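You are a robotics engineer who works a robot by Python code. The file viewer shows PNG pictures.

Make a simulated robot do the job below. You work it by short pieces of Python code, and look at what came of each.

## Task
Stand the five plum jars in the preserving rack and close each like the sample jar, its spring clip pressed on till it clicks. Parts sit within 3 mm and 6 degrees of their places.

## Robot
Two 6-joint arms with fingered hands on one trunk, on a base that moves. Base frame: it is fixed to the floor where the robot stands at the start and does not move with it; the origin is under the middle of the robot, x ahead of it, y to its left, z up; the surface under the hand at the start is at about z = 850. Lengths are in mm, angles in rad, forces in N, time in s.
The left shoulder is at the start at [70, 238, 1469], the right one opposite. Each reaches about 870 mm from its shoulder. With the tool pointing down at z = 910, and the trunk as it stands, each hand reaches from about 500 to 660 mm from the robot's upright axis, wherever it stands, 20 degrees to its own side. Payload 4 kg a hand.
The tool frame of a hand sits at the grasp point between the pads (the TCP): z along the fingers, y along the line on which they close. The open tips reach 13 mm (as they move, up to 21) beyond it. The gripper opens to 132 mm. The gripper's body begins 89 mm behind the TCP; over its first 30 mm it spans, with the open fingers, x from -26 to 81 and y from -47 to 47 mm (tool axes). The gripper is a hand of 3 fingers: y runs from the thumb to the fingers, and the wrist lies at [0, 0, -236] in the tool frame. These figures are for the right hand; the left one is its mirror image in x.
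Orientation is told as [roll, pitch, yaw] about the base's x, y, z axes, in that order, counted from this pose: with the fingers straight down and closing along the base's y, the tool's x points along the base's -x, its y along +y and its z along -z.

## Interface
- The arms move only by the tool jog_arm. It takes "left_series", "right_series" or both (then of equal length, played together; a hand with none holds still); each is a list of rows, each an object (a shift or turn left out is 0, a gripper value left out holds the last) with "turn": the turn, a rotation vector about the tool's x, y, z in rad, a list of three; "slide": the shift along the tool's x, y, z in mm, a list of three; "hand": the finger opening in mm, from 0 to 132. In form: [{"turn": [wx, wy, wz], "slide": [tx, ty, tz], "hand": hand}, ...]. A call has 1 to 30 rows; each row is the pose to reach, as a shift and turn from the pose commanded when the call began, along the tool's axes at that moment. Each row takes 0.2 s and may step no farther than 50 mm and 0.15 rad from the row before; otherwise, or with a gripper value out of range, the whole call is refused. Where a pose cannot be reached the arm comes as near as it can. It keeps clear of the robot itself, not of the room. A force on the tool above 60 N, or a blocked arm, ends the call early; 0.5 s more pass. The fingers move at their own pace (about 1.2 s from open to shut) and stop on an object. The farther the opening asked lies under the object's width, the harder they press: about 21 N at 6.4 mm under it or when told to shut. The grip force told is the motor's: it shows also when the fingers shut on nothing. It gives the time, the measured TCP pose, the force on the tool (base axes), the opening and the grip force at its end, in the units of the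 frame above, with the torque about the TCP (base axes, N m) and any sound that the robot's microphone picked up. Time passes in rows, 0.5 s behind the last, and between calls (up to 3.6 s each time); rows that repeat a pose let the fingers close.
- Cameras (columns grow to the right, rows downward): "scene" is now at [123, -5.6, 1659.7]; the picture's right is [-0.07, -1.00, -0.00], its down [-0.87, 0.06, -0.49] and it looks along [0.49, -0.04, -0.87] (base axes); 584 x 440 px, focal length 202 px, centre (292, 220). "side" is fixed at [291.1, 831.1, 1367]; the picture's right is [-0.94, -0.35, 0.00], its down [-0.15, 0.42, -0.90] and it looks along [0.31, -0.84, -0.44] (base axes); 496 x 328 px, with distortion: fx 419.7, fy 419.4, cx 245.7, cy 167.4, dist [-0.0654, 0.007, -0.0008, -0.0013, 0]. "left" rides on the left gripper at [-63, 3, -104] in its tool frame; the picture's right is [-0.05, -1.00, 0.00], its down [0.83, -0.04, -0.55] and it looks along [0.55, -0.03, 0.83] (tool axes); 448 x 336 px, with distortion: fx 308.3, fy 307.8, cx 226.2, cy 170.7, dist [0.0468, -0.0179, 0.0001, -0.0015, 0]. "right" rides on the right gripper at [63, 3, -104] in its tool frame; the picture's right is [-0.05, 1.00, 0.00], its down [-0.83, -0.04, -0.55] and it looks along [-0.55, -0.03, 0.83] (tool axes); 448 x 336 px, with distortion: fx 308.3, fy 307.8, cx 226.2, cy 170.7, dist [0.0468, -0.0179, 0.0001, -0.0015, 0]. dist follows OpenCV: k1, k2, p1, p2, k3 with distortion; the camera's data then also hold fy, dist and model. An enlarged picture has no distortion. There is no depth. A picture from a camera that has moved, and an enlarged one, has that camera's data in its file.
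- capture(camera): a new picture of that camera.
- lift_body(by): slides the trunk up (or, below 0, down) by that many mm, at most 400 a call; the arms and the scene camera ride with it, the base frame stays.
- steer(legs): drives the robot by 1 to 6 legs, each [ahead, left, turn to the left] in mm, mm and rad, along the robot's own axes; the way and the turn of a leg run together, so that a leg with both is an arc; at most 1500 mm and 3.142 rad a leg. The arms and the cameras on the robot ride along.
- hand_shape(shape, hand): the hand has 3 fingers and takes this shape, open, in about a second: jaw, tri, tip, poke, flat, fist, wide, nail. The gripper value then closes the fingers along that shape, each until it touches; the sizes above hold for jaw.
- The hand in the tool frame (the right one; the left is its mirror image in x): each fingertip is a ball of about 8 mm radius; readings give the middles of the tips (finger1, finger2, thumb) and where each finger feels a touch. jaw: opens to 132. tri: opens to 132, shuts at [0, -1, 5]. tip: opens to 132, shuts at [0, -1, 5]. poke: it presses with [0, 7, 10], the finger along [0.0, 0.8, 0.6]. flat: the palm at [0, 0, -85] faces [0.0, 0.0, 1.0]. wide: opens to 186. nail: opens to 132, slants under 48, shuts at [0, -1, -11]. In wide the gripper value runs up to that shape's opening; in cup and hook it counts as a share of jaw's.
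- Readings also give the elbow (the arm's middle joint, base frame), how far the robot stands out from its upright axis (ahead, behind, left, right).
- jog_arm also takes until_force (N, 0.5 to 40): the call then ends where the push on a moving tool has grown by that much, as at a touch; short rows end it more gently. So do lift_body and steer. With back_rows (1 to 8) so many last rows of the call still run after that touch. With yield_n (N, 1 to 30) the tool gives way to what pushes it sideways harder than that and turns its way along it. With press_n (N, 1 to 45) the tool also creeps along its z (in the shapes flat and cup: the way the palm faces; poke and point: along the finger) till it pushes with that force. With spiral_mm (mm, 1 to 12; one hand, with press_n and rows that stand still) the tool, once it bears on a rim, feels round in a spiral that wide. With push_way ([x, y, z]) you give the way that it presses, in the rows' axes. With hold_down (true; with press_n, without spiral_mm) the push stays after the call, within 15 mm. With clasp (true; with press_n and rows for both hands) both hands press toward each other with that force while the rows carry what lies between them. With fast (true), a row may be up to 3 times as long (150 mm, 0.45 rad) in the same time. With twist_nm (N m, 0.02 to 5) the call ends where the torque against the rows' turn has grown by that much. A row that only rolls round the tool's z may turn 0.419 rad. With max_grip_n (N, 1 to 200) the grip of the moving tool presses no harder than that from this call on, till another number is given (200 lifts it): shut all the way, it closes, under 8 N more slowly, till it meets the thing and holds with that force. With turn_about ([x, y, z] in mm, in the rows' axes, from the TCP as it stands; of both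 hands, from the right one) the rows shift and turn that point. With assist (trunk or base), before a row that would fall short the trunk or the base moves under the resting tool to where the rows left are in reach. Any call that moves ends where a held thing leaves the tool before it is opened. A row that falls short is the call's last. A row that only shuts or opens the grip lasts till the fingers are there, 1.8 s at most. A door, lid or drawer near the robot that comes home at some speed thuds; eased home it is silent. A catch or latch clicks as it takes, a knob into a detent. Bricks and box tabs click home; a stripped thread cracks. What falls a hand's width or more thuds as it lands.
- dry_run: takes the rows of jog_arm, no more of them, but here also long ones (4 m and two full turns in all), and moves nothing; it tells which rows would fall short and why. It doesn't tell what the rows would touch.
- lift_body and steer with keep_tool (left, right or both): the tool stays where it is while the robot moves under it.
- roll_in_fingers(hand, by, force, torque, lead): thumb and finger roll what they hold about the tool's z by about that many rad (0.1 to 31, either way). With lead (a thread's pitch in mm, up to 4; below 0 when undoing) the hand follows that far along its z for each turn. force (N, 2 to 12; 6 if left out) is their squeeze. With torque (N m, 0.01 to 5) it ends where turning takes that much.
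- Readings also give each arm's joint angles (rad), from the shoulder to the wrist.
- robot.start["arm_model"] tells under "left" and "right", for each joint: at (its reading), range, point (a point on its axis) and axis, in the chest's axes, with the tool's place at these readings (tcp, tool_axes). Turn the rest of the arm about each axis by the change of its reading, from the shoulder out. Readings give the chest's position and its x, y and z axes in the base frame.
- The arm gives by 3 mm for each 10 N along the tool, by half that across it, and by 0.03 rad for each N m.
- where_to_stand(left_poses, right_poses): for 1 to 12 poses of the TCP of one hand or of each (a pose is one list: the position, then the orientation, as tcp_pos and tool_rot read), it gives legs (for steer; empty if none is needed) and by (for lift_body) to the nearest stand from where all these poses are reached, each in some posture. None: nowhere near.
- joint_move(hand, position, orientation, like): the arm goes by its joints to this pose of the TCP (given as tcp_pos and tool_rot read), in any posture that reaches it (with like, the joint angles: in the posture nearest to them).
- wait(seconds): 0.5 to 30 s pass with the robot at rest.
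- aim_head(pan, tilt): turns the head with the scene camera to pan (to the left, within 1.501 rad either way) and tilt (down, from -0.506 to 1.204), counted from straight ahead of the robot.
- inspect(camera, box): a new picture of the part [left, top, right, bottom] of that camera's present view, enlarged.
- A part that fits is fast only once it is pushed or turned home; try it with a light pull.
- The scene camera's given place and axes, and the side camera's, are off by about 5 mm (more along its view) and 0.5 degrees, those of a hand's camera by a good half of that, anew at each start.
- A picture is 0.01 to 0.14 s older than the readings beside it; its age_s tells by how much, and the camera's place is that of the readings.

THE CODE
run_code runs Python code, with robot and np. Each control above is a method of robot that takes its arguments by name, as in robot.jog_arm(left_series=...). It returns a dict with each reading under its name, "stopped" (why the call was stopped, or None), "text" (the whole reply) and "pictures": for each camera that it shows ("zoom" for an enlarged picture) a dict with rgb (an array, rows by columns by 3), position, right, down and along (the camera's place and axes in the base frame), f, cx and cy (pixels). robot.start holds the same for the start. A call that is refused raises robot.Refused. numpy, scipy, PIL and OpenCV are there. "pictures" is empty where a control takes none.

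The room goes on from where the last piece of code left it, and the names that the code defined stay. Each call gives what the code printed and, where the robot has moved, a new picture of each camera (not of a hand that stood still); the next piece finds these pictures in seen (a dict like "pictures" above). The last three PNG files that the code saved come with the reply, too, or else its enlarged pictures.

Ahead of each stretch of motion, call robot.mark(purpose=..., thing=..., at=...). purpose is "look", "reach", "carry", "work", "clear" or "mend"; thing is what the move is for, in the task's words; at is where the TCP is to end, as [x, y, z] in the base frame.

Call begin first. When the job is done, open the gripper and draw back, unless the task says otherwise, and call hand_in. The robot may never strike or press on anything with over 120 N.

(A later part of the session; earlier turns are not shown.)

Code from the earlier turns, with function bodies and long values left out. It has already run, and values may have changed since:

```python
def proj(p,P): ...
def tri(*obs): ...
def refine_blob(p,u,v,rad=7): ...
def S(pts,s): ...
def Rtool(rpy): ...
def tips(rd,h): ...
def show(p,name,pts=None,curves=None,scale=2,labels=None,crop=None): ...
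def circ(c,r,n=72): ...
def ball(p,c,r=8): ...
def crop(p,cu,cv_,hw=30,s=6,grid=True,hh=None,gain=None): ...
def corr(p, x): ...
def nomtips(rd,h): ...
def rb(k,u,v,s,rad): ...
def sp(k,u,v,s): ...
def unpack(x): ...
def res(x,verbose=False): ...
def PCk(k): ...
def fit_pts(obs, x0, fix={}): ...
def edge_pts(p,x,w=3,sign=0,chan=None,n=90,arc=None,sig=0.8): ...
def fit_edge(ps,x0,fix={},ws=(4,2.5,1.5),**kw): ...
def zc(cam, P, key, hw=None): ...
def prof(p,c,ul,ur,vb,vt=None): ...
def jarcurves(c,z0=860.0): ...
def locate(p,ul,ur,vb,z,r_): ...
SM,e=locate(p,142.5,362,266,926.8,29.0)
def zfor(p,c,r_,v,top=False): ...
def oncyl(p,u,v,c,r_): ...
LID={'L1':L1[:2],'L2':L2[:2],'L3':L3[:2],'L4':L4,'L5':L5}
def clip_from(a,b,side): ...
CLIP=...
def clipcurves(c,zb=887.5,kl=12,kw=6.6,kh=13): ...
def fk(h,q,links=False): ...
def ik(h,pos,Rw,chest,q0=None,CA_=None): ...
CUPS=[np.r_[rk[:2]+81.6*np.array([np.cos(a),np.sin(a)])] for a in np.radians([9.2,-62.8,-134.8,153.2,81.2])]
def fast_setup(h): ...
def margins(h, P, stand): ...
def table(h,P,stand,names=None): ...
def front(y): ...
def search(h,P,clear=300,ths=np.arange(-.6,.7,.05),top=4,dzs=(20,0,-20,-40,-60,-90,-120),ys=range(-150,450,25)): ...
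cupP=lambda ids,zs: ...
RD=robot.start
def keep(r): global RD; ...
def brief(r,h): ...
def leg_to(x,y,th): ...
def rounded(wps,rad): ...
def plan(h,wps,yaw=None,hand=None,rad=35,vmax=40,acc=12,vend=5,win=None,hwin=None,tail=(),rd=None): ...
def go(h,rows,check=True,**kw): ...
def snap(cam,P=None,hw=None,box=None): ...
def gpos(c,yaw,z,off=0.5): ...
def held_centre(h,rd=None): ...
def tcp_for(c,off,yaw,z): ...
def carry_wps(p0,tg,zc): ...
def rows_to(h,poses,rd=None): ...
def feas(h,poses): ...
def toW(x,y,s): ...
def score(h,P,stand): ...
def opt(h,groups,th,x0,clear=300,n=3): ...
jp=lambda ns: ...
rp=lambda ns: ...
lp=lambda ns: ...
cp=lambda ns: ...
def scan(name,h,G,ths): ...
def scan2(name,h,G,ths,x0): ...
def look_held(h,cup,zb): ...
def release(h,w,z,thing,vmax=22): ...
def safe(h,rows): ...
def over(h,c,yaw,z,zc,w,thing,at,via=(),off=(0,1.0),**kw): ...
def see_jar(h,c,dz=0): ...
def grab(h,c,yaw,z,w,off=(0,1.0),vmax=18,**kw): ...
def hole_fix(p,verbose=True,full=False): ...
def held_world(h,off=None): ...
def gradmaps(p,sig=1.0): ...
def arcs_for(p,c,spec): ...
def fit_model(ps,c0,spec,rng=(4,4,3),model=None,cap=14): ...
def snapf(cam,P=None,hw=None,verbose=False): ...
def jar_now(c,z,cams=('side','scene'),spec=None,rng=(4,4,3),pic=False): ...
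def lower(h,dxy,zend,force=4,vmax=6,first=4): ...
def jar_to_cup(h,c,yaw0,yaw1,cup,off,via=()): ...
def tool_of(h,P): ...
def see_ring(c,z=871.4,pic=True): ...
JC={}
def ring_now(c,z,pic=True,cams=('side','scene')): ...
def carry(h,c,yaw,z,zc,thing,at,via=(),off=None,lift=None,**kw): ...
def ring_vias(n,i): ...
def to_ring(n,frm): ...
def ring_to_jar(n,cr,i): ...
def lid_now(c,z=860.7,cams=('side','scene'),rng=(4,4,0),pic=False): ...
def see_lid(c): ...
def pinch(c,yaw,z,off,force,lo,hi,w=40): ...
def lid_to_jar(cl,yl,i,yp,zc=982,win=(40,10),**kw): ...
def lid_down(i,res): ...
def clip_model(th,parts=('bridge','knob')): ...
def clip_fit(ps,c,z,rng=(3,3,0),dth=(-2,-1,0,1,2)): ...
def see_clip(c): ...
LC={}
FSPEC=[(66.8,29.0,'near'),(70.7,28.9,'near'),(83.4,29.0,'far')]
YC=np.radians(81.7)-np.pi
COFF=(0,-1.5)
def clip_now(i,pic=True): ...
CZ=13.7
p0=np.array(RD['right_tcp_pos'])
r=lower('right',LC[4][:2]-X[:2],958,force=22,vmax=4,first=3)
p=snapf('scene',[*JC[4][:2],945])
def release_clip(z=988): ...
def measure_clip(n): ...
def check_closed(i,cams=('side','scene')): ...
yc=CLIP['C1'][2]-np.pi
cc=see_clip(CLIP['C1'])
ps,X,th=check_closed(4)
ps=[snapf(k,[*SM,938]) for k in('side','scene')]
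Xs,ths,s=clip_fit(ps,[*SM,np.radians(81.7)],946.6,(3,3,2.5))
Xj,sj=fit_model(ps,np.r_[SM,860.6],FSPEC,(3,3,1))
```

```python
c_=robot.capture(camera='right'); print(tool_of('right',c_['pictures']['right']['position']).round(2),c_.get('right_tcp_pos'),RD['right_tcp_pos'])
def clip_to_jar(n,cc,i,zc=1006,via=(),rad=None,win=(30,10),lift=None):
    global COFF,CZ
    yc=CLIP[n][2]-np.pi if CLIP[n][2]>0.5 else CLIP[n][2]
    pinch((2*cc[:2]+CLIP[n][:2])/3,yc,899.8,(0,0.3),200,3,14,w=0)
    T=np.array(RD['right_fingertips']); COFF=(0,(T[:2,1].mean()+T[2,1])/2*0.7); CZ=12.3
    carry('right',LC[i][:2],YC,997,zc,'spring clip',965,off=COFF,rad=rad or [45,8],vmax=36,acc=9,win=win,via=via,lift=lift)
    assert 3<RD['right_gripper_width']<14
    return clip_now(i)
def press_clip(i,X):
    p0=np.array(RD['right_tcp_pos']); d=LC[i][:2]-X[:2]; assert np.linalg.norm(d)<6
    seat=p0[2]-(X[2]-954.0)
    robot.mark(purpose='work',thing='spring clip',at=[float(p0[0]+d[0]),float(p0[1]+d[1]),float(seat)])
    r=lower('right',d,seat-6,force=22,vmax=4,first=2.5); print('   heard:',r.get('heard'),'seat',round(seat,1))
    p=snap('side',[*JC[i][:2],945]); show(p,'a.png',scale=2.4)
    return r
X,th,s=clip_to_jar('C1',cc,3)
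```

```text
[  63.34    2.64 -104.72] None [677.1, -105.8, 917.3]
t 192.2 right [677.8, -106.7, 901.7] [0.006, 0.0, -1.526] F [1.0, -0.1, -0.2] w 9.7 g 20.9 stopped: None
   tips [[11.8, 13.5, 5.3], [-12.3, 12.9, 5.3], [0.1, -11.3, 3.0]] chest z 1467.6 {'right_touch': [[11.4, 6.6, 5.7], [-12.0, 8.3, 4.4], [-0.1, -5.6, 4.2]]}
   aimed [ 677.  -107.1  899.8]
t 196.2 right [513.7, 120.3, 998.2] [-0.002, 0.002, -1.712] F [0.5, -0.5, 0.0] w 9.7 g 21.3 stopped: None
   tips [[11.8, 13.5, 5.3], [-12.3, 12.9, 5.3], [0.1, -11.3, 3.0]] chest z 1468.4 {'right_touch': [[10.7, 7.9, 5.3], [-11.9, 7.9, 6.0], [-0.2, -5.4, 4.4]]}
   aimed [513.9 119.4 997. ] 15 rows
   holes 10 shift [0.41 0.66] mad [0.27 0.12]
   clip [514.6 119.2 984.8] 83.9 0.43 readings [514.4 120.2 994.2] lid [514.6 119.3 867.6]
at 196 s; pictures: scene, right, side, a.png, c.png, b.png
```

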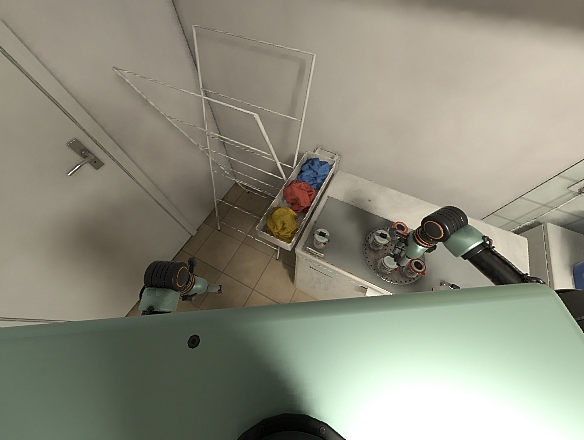

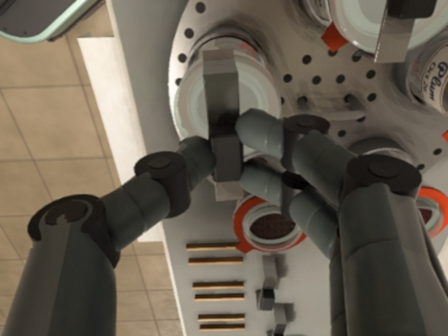

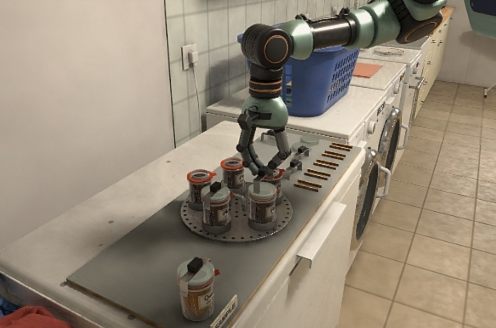

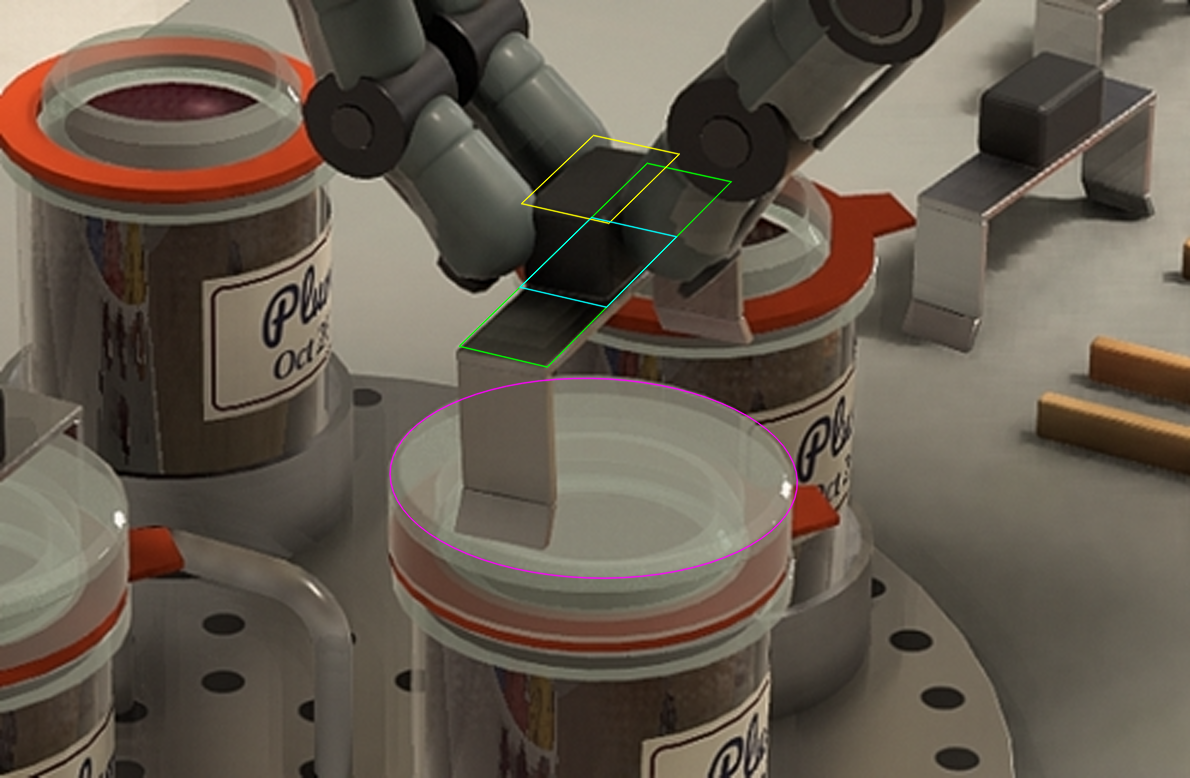

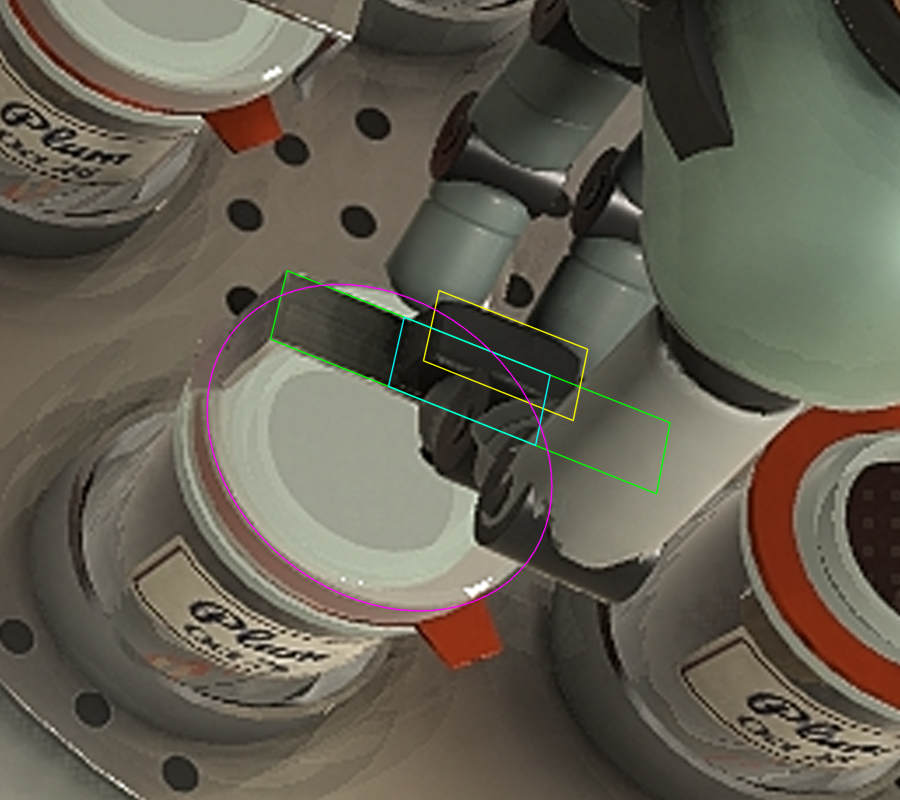

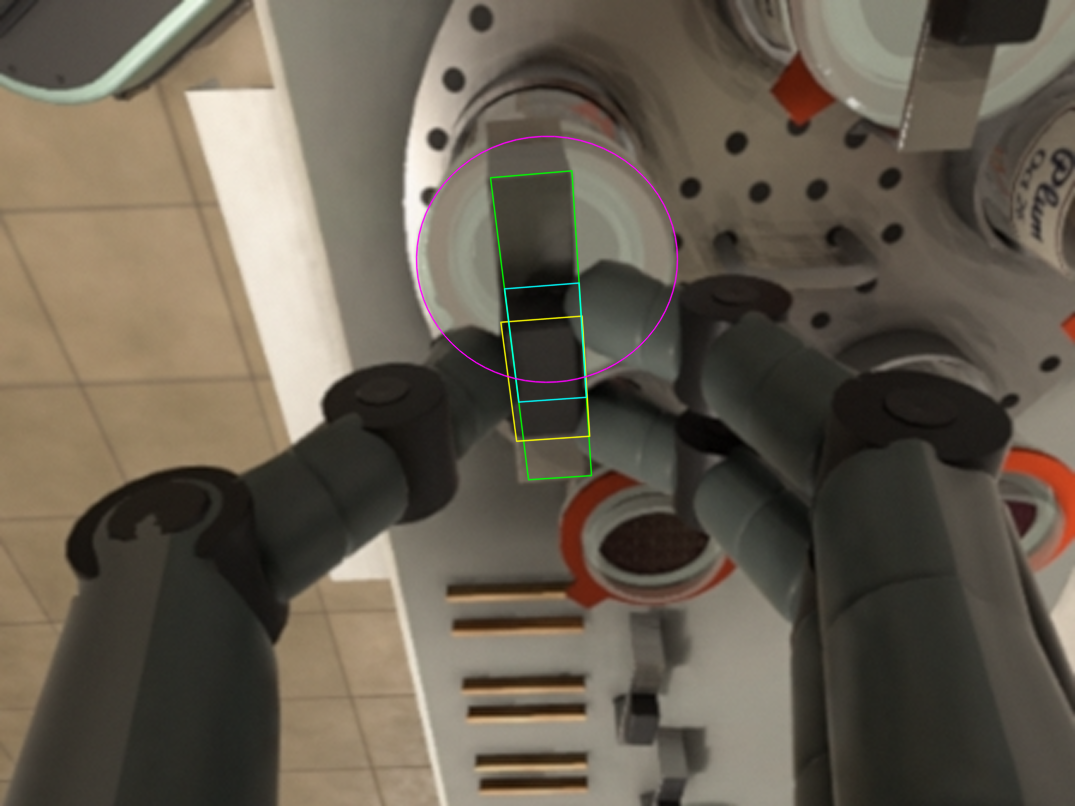

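```python
r=press_clip(3,X-np.array([0.3,0.5,0]))
GB=lp((1,2,3))+cp((2,3,4))+cupP((0,1,2),(954,1006))+[[*LID[n],960] for n in('L1','L2','L3')]+[[*CLIP[n][:2],990] for n in('C2','C3','C4')]
for th in (0.1,0.15,.2,.25,.3,.35,.4): print(th,opt('right',[GB],th,[70,260-560*th,0]))
```

```text
t 198.5 right [514.0, 119.7, 966.7] [0.005, 0.001, -1.711] F [1.0, -2.2, 14.1] w 10.7 g 20.7 stopped: None
   tips [[12.4, 11.5, 5.1], [-12.2, 12.0, 4.1], [0.1, -11.3, 3.0]] chest z 1468.9 {'right_touch': [[11.6, 6.2, 4.8], [-11.8, 7.0, 3.7], [-0.6, -6.9, 3.3]], 'heard': 'snap'}
   heard: snap seat 967.4
0.1 (0.023, [146.0, 220.0, -9.0])
0.15 (0.063, [115.0, 192.0, 2.0])
0.2 (0.099, [85.0, 149.0, 10.0])
0.25 (0.105, [60.0, 119.0, 11.0])
0.3 (0.113, [41.0, 90.0, 15.0])
0.35 (0.122, [19.0, 57.0, 24.0])
0.4 (0.088, [10.0, 35.0, 18.0])
at 199 s; pictures: scene, right, side, a.png
```

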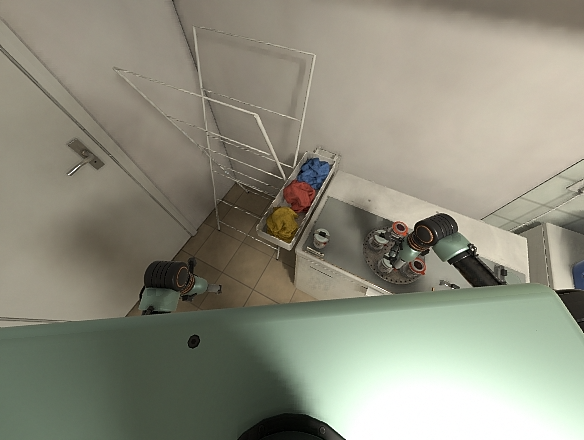

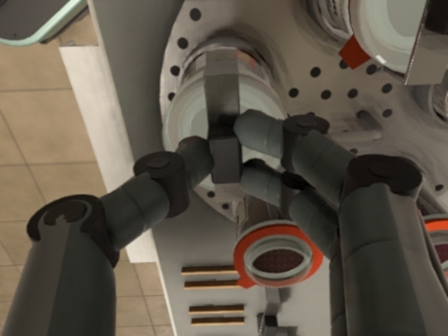

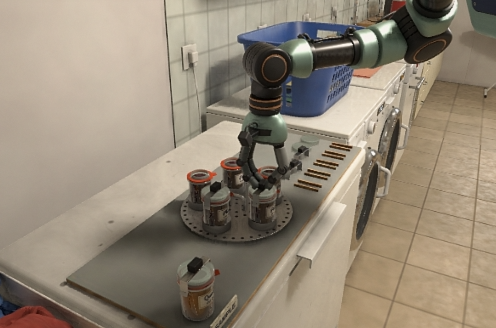

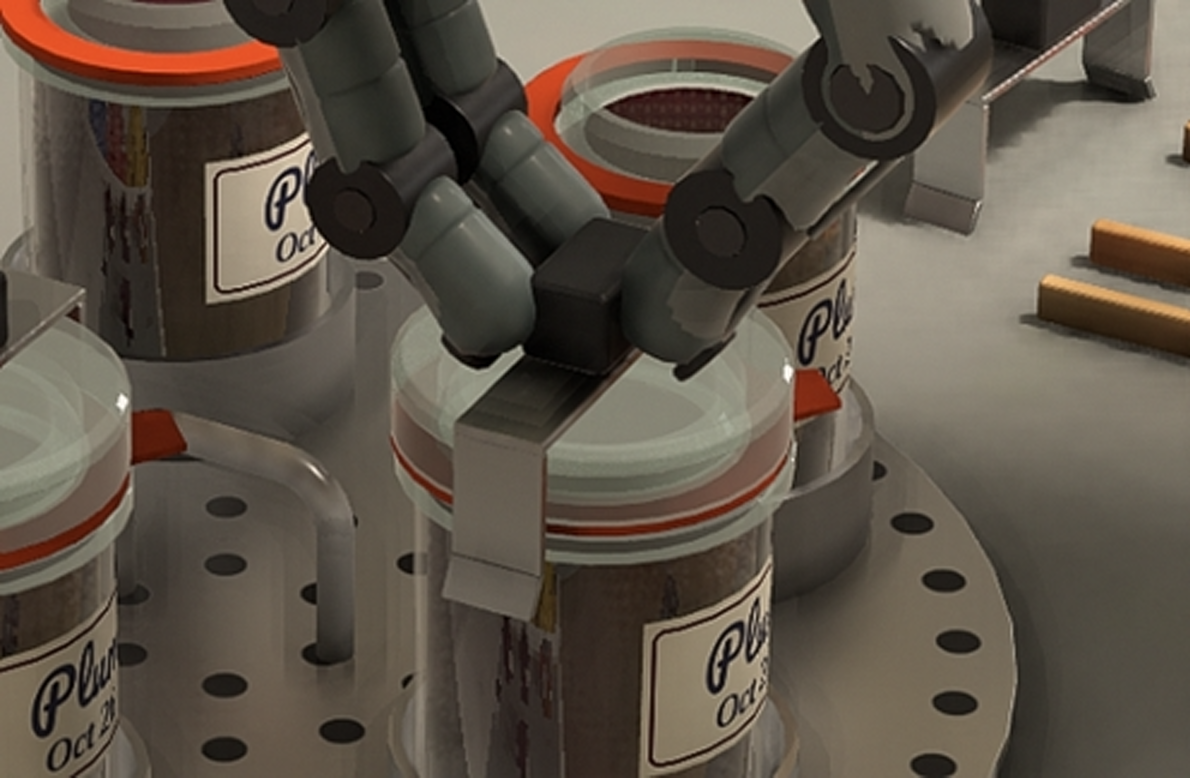

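```python
release_clip(992)
robot.mark(purpose='reach',thing='lid',at=[*LID['L2'].tolist(),875])
r=keep(robot.steer(legs=[leg_to(68,122,0.24)])); brief(r,'right'); print(r['robot x, y, heading'])
ps,X,th=check_closed(3)
show(ps[0],'a.png',scale=2.4); show(ps[1],'c.png',curves=clipcurves([*X[:2],th],X[2]),scale=3.5,crop=(600,350,1500,1150))
for n in('L1','L2','L3'): print(n,lid_now(LID[n]),LID[n])
for n in('C2','C3','C4'):
    c,s=measure_clip(n)
    if s>0.5: CLIP[n]=c
for n in('L1','L2','L3'): print(n,[feas('right',[[*LID[n],z,YC]])[1][:100] for z in (875,930,980)])
print([feas('right',[[*CUPS[0],z,YC]])[1][:100] for z in (950,1006)],[feas('right',[[*CUPS[2],z,YC]])[1][:100] for z in (950,1006)])
```

```text
t 200.6 right [513.4, 119.7, 989.0] [-0.004, 0.0, -1.71] F [0.3, 0.6, -0.2] w 27.7 g 0.1 stopped: None
   tips [[12.4, 21.7, 5.1], [-12.0, 22.6, 5.5], [0.2, -23.6, 4.6]] chest z 1469.0 {}
t 202.9 right [467.1, -185.0, 989.3] [-0.005, 0.004, -1.872] F [0.1, -0.2, 0.2] w 27.8 g 0.0 stopped: None
   tips [[12.4, 21.7, 5.1], [-12.0, 22.6, 5.5], [0.2, -23.6, 4.6]] chest z 1468.7 {}
[71.8, 122.7, 0.244]
jar 3 centre off cup [0.5 1.2] z0 867.6 0.73 | clip off jar [-0.9 -0.8] height 88.1 yaw 83.2 0.64
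L1 (array([ 530.30763952, -302.56419831,  860.7       ]), 0.43) [ 529.68263952 -300.56419831]
L2 (array([ 519.29940601, -366.86399595,  860.7       ]), 0.51) [ 519.79940601 -368.36399595]
L3 (array([ 620.34245884, -361.85607393,  860.7       ]), 0.52) [ 620.46745884 -362.98107393]
C2 [ 512.  -134.7  887.6] 75.1 0.63 was [ 511.  -134.6] 75.1
C3 [ 514.4 -227.9  887.6] 75.7 0.64 was [ 513.4 -227.2] 75.7
C4 [ 628.9 -315.1  887.6] -8.3 0.63 was [ 628.5 -315.2] -8.3
L1 ['every row is in reach', 'every row is in reach', 'every row is in reach']
L2 ['every row is in reach', 'every row is in reach', 'every row is in reach']
L3 ['every row is in reach', 'every row is in reach', 'every row is in reach']
['every row is in reach', 'every row is in reach'] ['every row is in reach', 'every row is in reach']
at 203 s; pictures: scene, right, left, side, a.png, c.png
```

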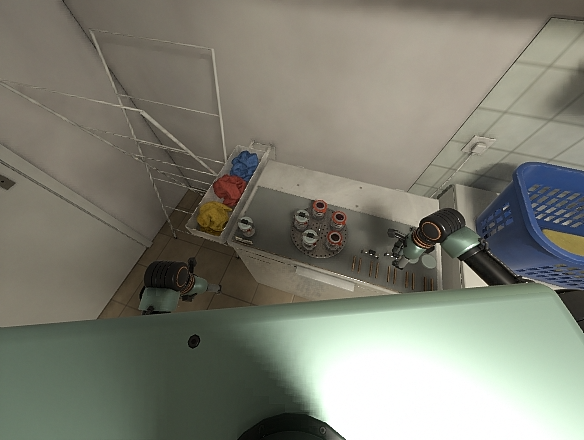

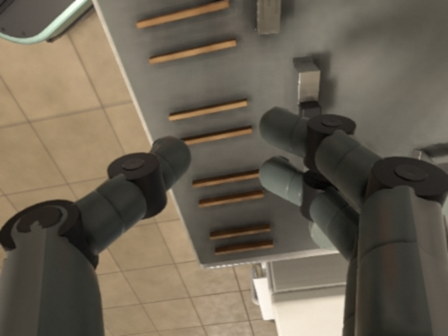

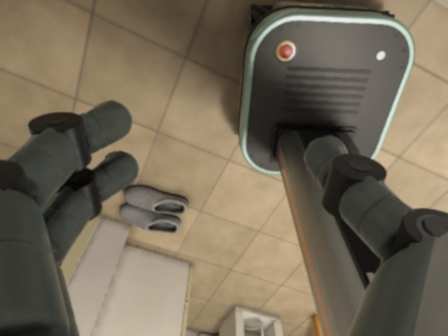

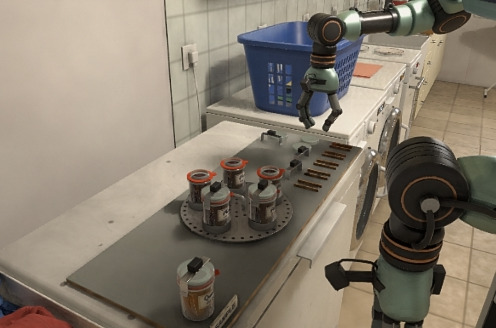

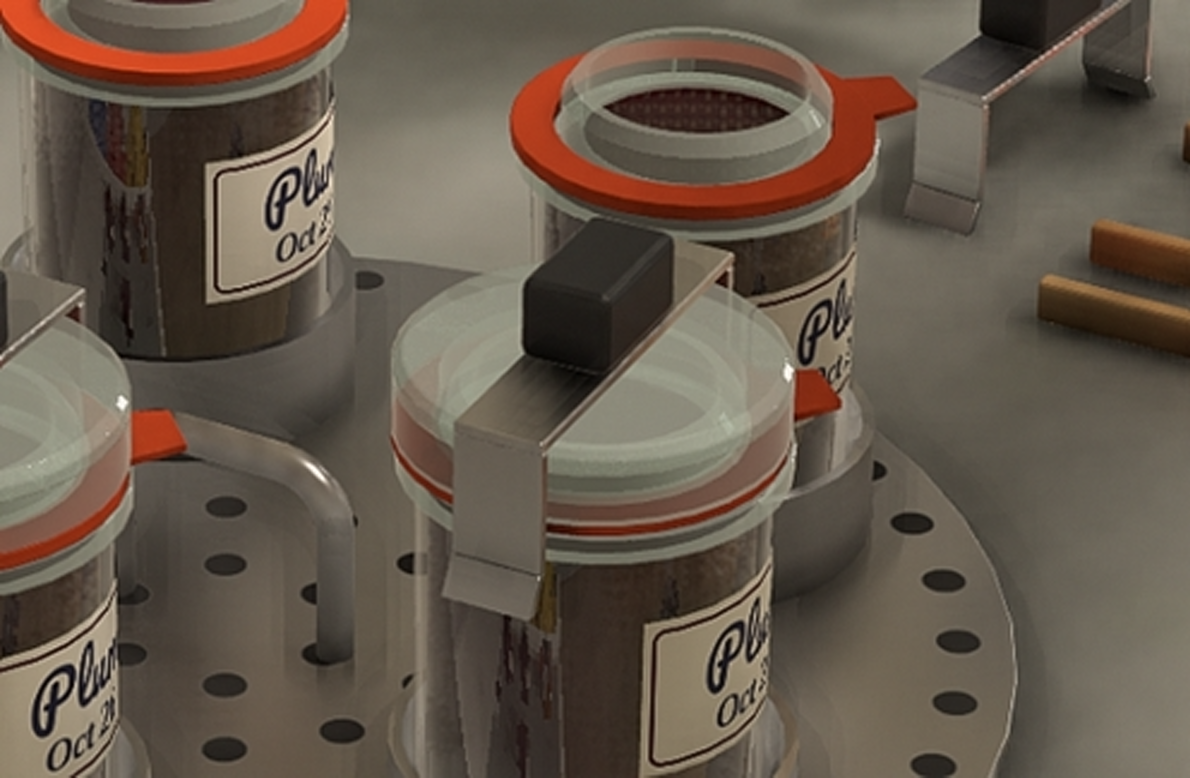

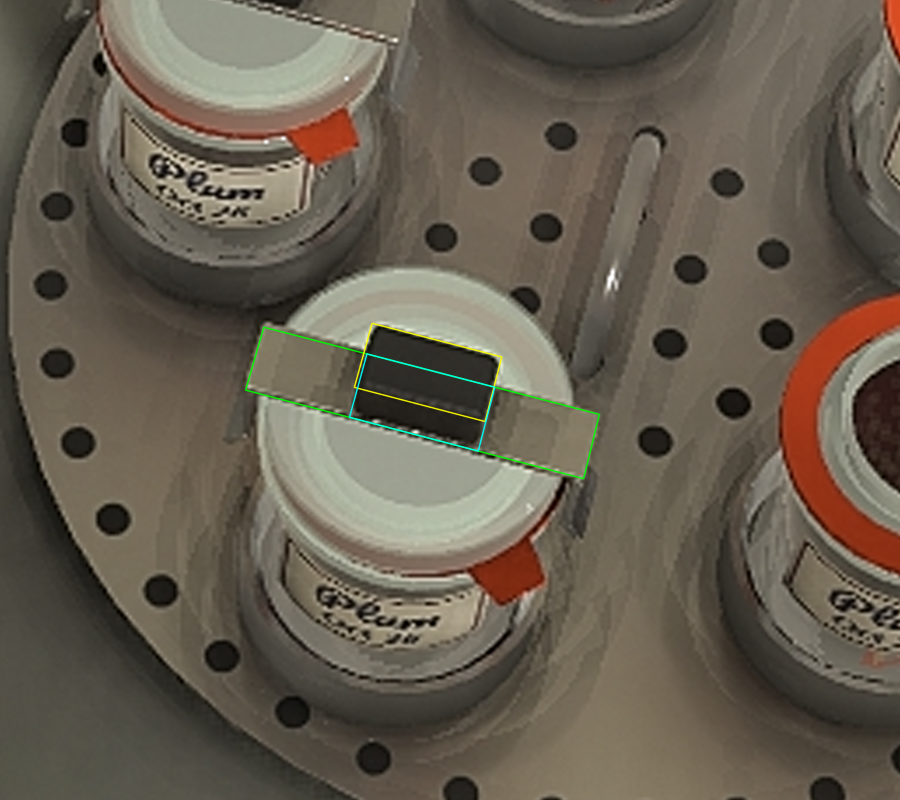

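```python
def to_lid(n,zc,via=()):
    over('right',LID[n],YC,892,zc,68,'lid',875,off=(0,1.2),rad=45,win=(0,40),via=via)
    return see_lid(LID[n])
cl=to_lid('L2',945)
p=snap('side',[*LID['L2'],890]); show(p,'a.png',curves=[ball(p,t) for t in tips(RD,'right')],scale=2.4)
```

```text
t 205.3 right [519.1, -367.6, 891.7] [-0.001, -0.009, -1.719] F [0.1, -0.2, -0.8] w 67.8 g 0.1 stopped: None
   tips [[11.9, 42.7, 6.2], [-12.0, 40.5, 4.7], [0.4, -43.0, 4.1]] chest z 1468.4 {}
   aimed [ 518.6 -368.2  892. ] 10 rows
lid by hand cam [ 518.3 -371.2] 0.78 was [ 519.8 -368.4]
at 205 s; pictures: scene, right, side, b.png, a.png
```

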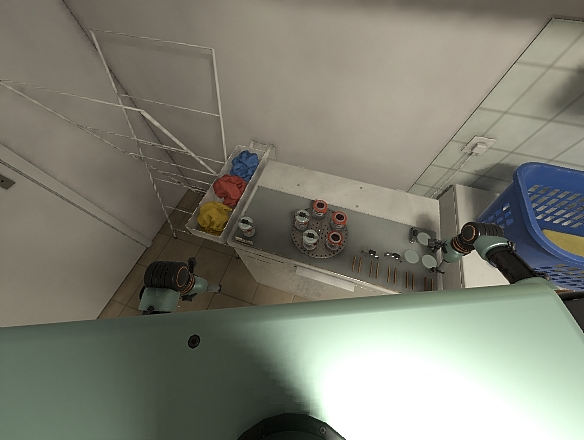

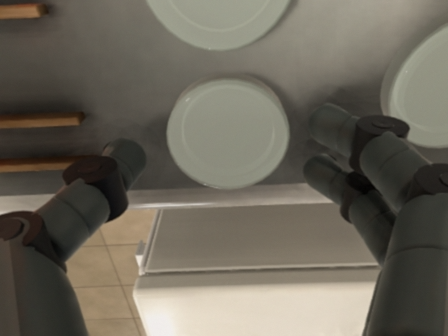

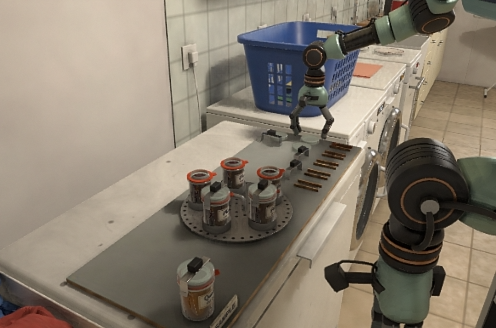

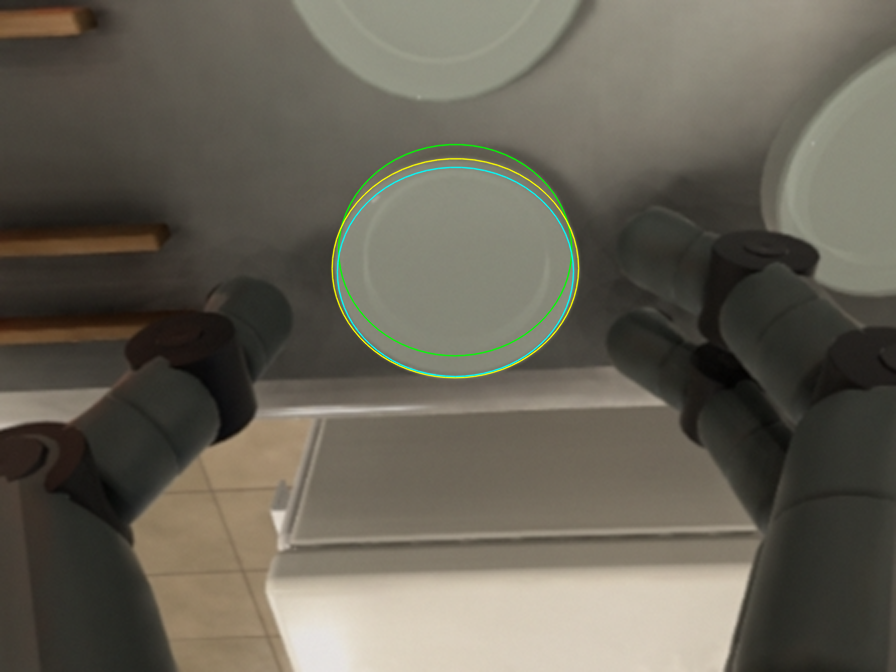

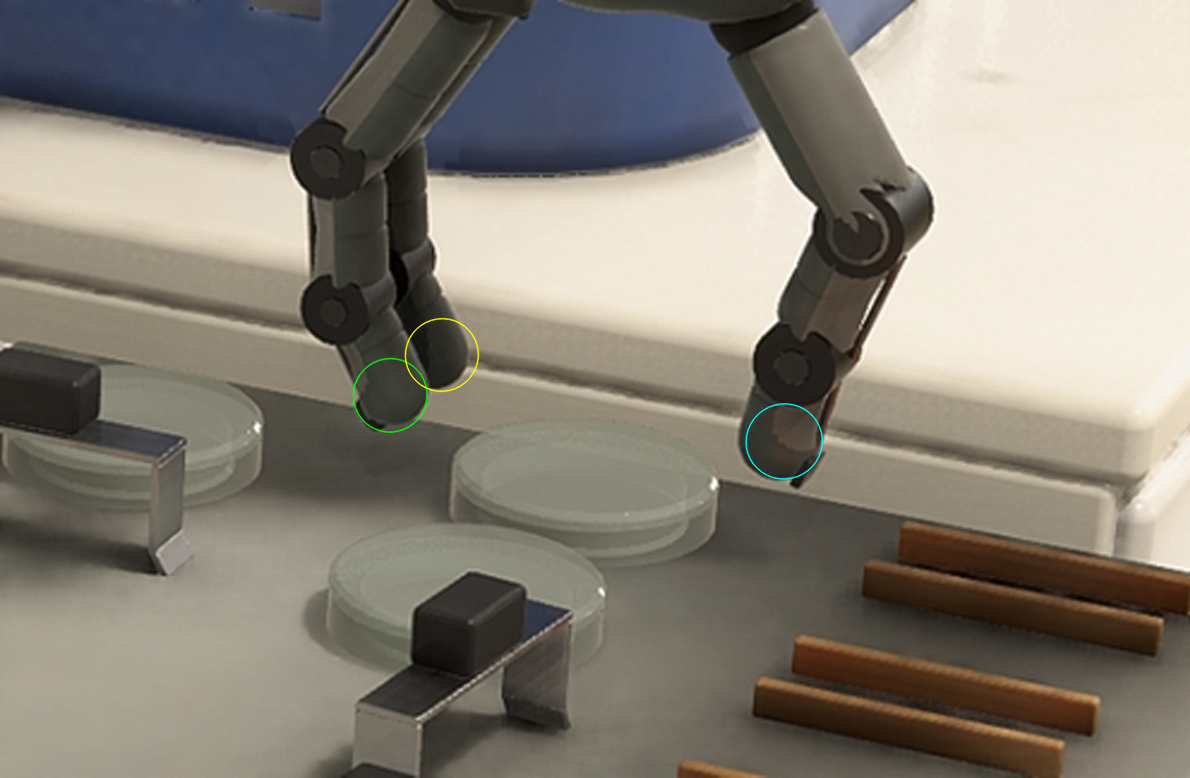

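```python
LOFF=(0.4,1.0)
res_=lid_to_jar((2*cl+LID['L2'])/3,YC,0,YC,lift=930,via=[[590,-150,982]],rad=[25,60,14],vmax=40)
lid_down(0,res_)
```

```text
t 207.3 right [517.1, -368.6, 875.5] [0.001, 0.006, -1.712] F [0.4, 0.0, 0.0] w 51.7 g 7.8 stopped: None
   tips [[11.8, 35.4, 4.6], [-11.8, 34.2, 5.1], [-0.7, -33.5, 3.9]] chest z 1468.4 {'right_touch': [[9.9, 28.1, 4.6], [-9.7, 27.7, 5.5], [-0.2, -26.9, 4.3]]}
   aimed [ 517.6 -370.1  875. ]
t 212.3 right [666.8, 92.0, 970.4] [0.001, 0.004, -1.712] F [-0.9, -0.7, -0.5] w 51.2 g 7.8 stopped: None
   tips [[11.9, 33.6, 4.8], [-11.9, 34.5, 5.4], [-0.7, -33.5, 3.9]] chest z 1467.9 {'right_touch': [[10.0, 27.8, 5.1], [-9.8, 28.1, 4.1], [0.7, -27.1, 5.1]]}
   aimed [666.8  94.5 969. ] 19 rows
   holes 9 shift [1.63 1.05] mad [0.15 0.08]
   lid: fixed cams [666.6  91.6 955.4] 0.64 hand cam [666.4  92.6] 0.76 tool [-0.8 -2.  14.2] jar [668.   94.5 867.2] 0.78 [667.8  94.7 867.6]
   corr [1.4 2.5]
t 214.3 right [668.7, 96.2, 954.8] [0.001, 0.004, -1.712] F [0.6, 0.1, -0.1] w 51.2 g 7.9 stopped: stopped in row 6 (right hand): the force on the tool changed by as much as was asked; the commanded pose now lies on the row's line, as far along as the tool got
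   tips [[11.9, 33.6, 4.8], [-11.9, 34.5, 5.4], [-0.7, -33.5, 3.9]] chest z 1467.8 {'right_touch': [[9.8, 27.6, 4.8], [-9.8, 28.4, 5.5], [-0.2, -27.8, 4.4]]}
at 214 s; pictures: scene, right, side, a.png, c.png, b.png
```

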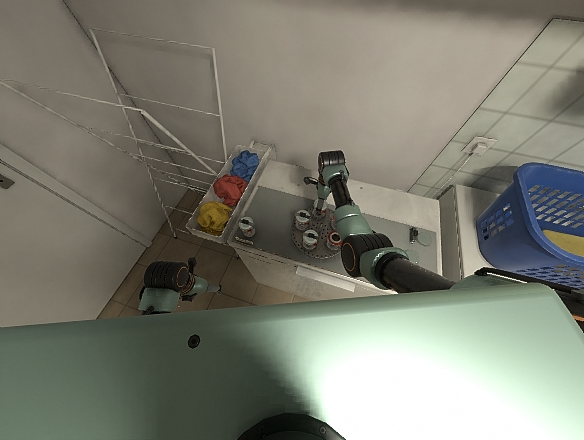

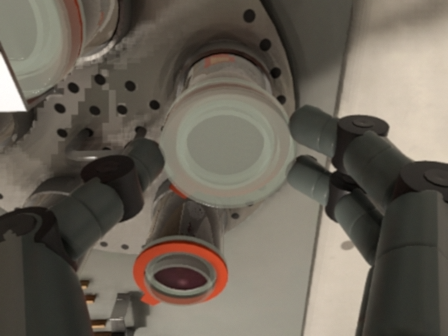

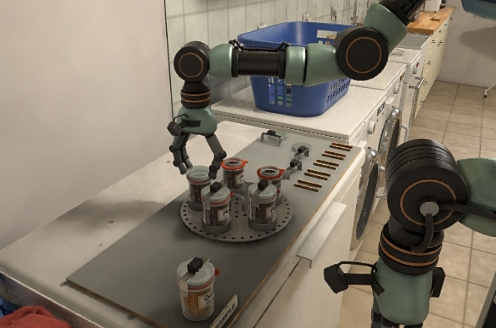

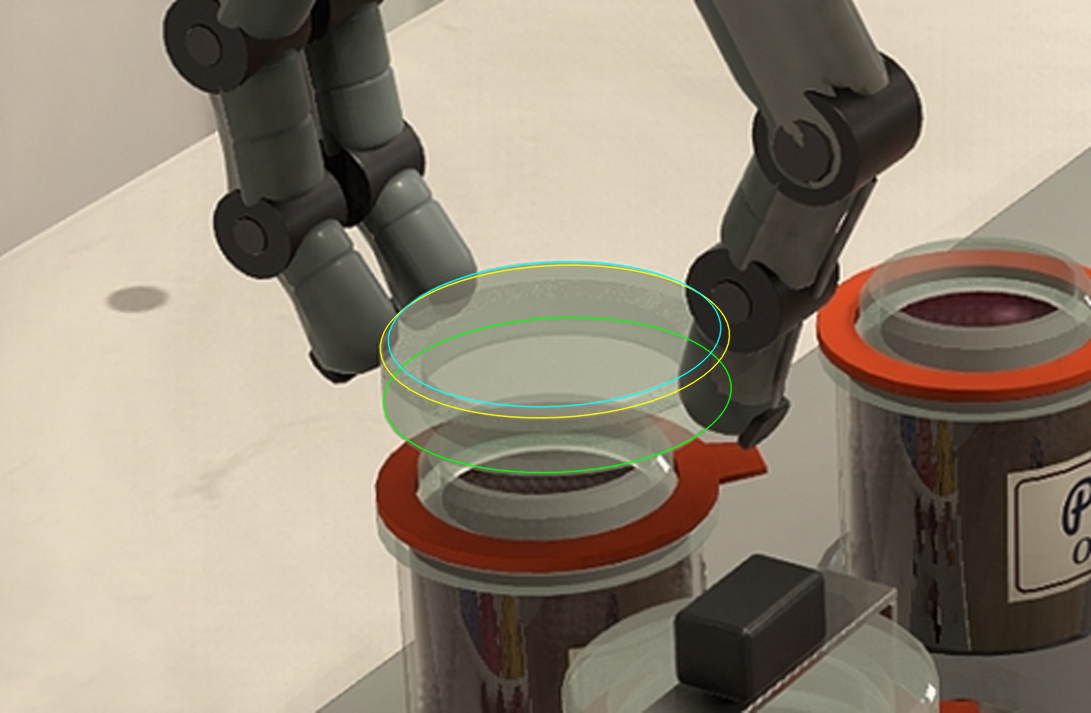

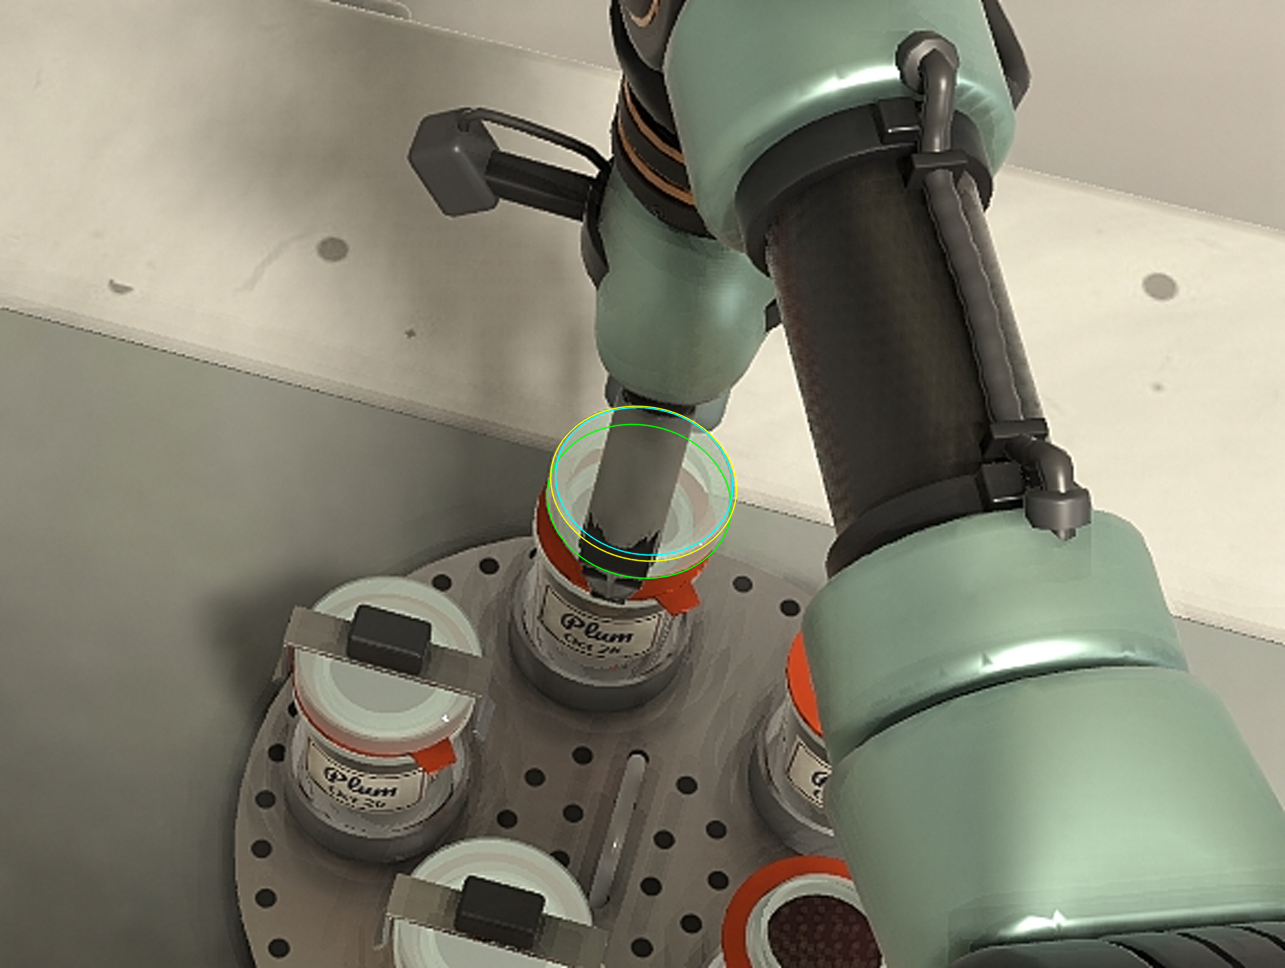

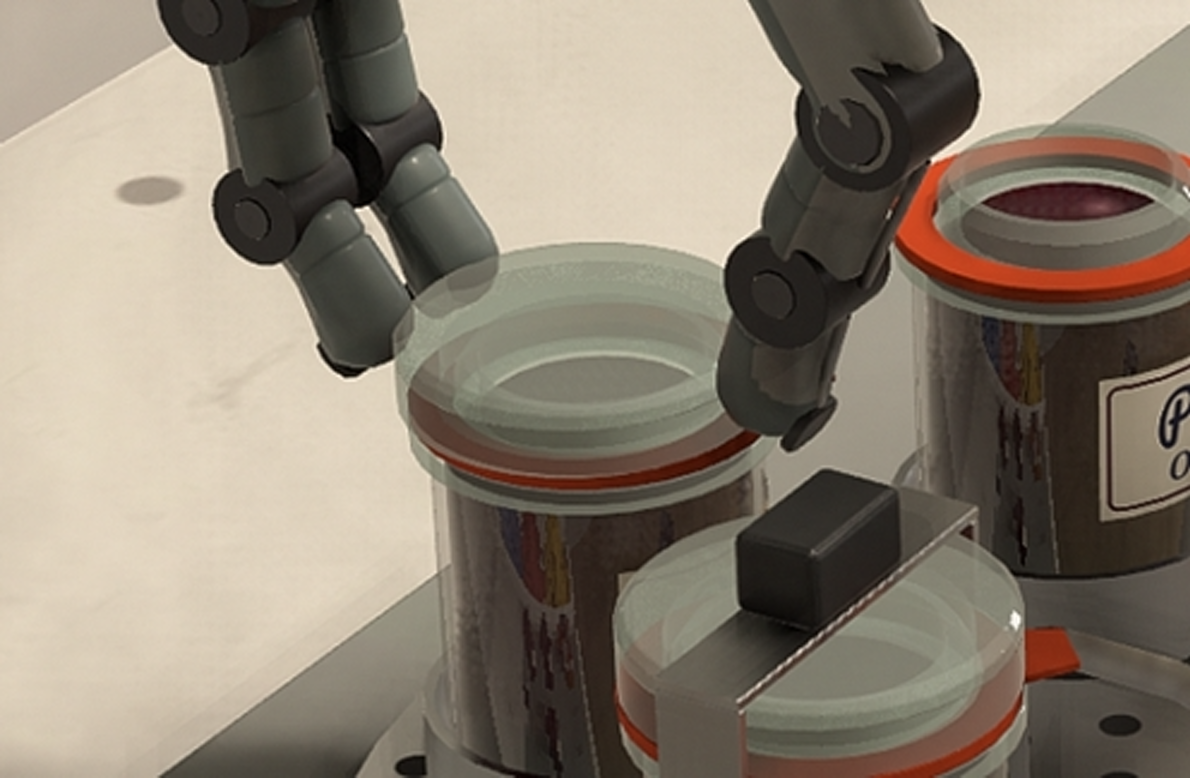

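```python
TOPSPEC=[(83.3,29.0,'far'),(84.6,27.6,'near')]
def lid_vs_jar(i,pic=False):
    ps=[snapf(k,[*JC[i][:2],940]) for k in('side','scene')]
    Xl,sl=fit_model(ps,np.r_[JC[i][:2],867.3],TOPSPEC+[(73.4,29.0,'near')],(3,3,0),cap=10)
    Xj,sj=fit_model(ps,np.r_[JC[i][:2],867.3],[(66.8,29.0,'near'),(69.6,29.0,'near')],(2,2,0))
    print('lid',Xl.round(1),sl,'jar',Xj.round(1),sj,'JC',JC[i].round(1))
    if pic:
        cur=[circ(Xl+[0,0,83.3],29),circ(Xj+[0,0,66.8],29)]
        show(ps[0],'a.png',curves=cur,scale=3.5,crop=(450,250,1300,900)); show(ps[1],'c.png',curves=cur,scale=5,crop=(1100,750,1850,1500))
    return Xl,Xj
Xl,Xj=lid_vs_jar(0,True)
```

```text
lid [669.1  95.  867.3] 0.69 jar [669.5  93.2 867.3] 0.68 JC [667.8  94.7 867.6]
at 214 s; pictures: a.png, c.png
```

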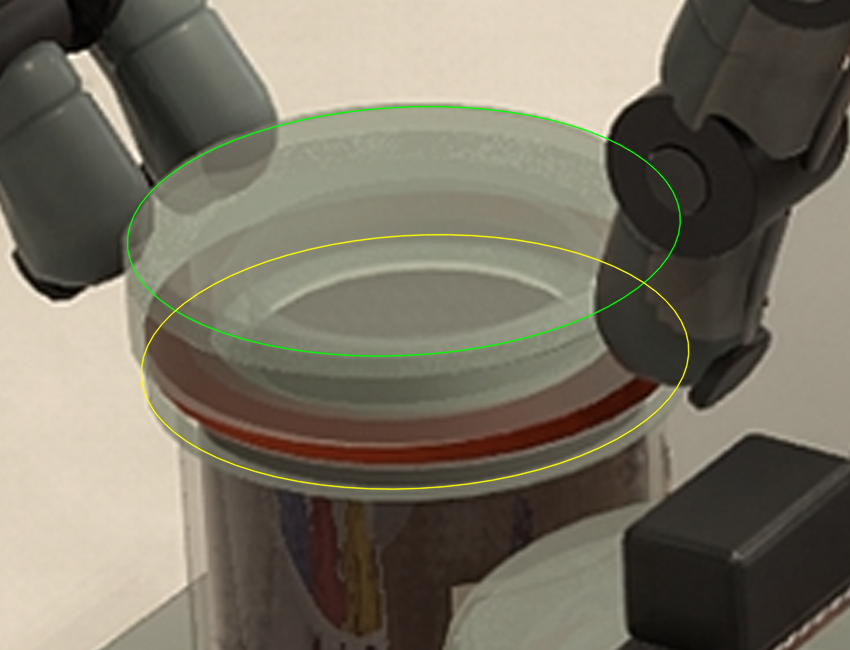

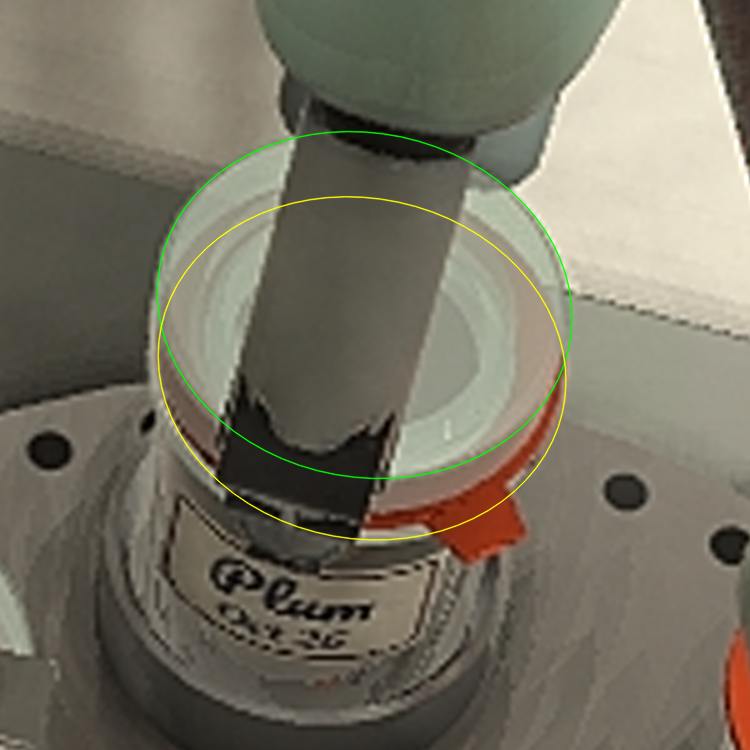

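```python
release('right',64,978,'lid')
def to_clip(n,zc=979,via=()):
    yc=CLIP[n][2]-np.pi if CLIP[n][2]>0.5 else CLIP[n][2]
    over('right',CLIP[n][:2],yc,920,zc,28,'spring clip',899.8,off=(0,0),rad=45,win=(0,25),via=via)
    return see_clip(CLIP[n])
cc=to_clip('C4',zc=965,via=[[645,-120,979]])
X,s=jar_now(JC[0][:2],867.2,spec=FSPEC,rng=(3,3,1)); print('lidded',X.round(1),s); LC[0]=X
Xl,Xj=lid_vs_jar(0,True)
```

```text
t 216.2 right [667.8, 95.4, 976.8] [0.001, 0.004, -1.712] F [0.7, -0.1, 0.2] w 62.9 g 0.1 stopped: None
   tips [[12.6, 39.9, 5.0], [-11.5, 39.8, 5.0], [0.2, -41.5, 4.0]] chest z 1467.9 {}
t 220.5 right [628.7, -314.6, 922.5] [-0.004, 0.003, -0.153] F [0.0, 0.2, 0.3] w 26.3 g 0.0 stopped: None
   tips [[11.7, 21.6, 4.8], [-11.9, 21.6, 6.0], [0.1, -23.1, 3.2]] chest z 1468.2 {}
   aimed [ 628.9 -315.1  920. ] 17 rows
clip by hand cam [ 629.5 -315.7  887.5] -8.3 0.42 was [ 628.9 -315.1] -8.3
lidded [669.   94.6 867.2] 0.78
lid [669.6  95.3 867.3] 0.74 jar [668.7  94.7 867.3] 0.74 JC [667.8  94.7 867.6]
at 221 s; pictures: scene, right, side, b.png, a.png, c.png
```

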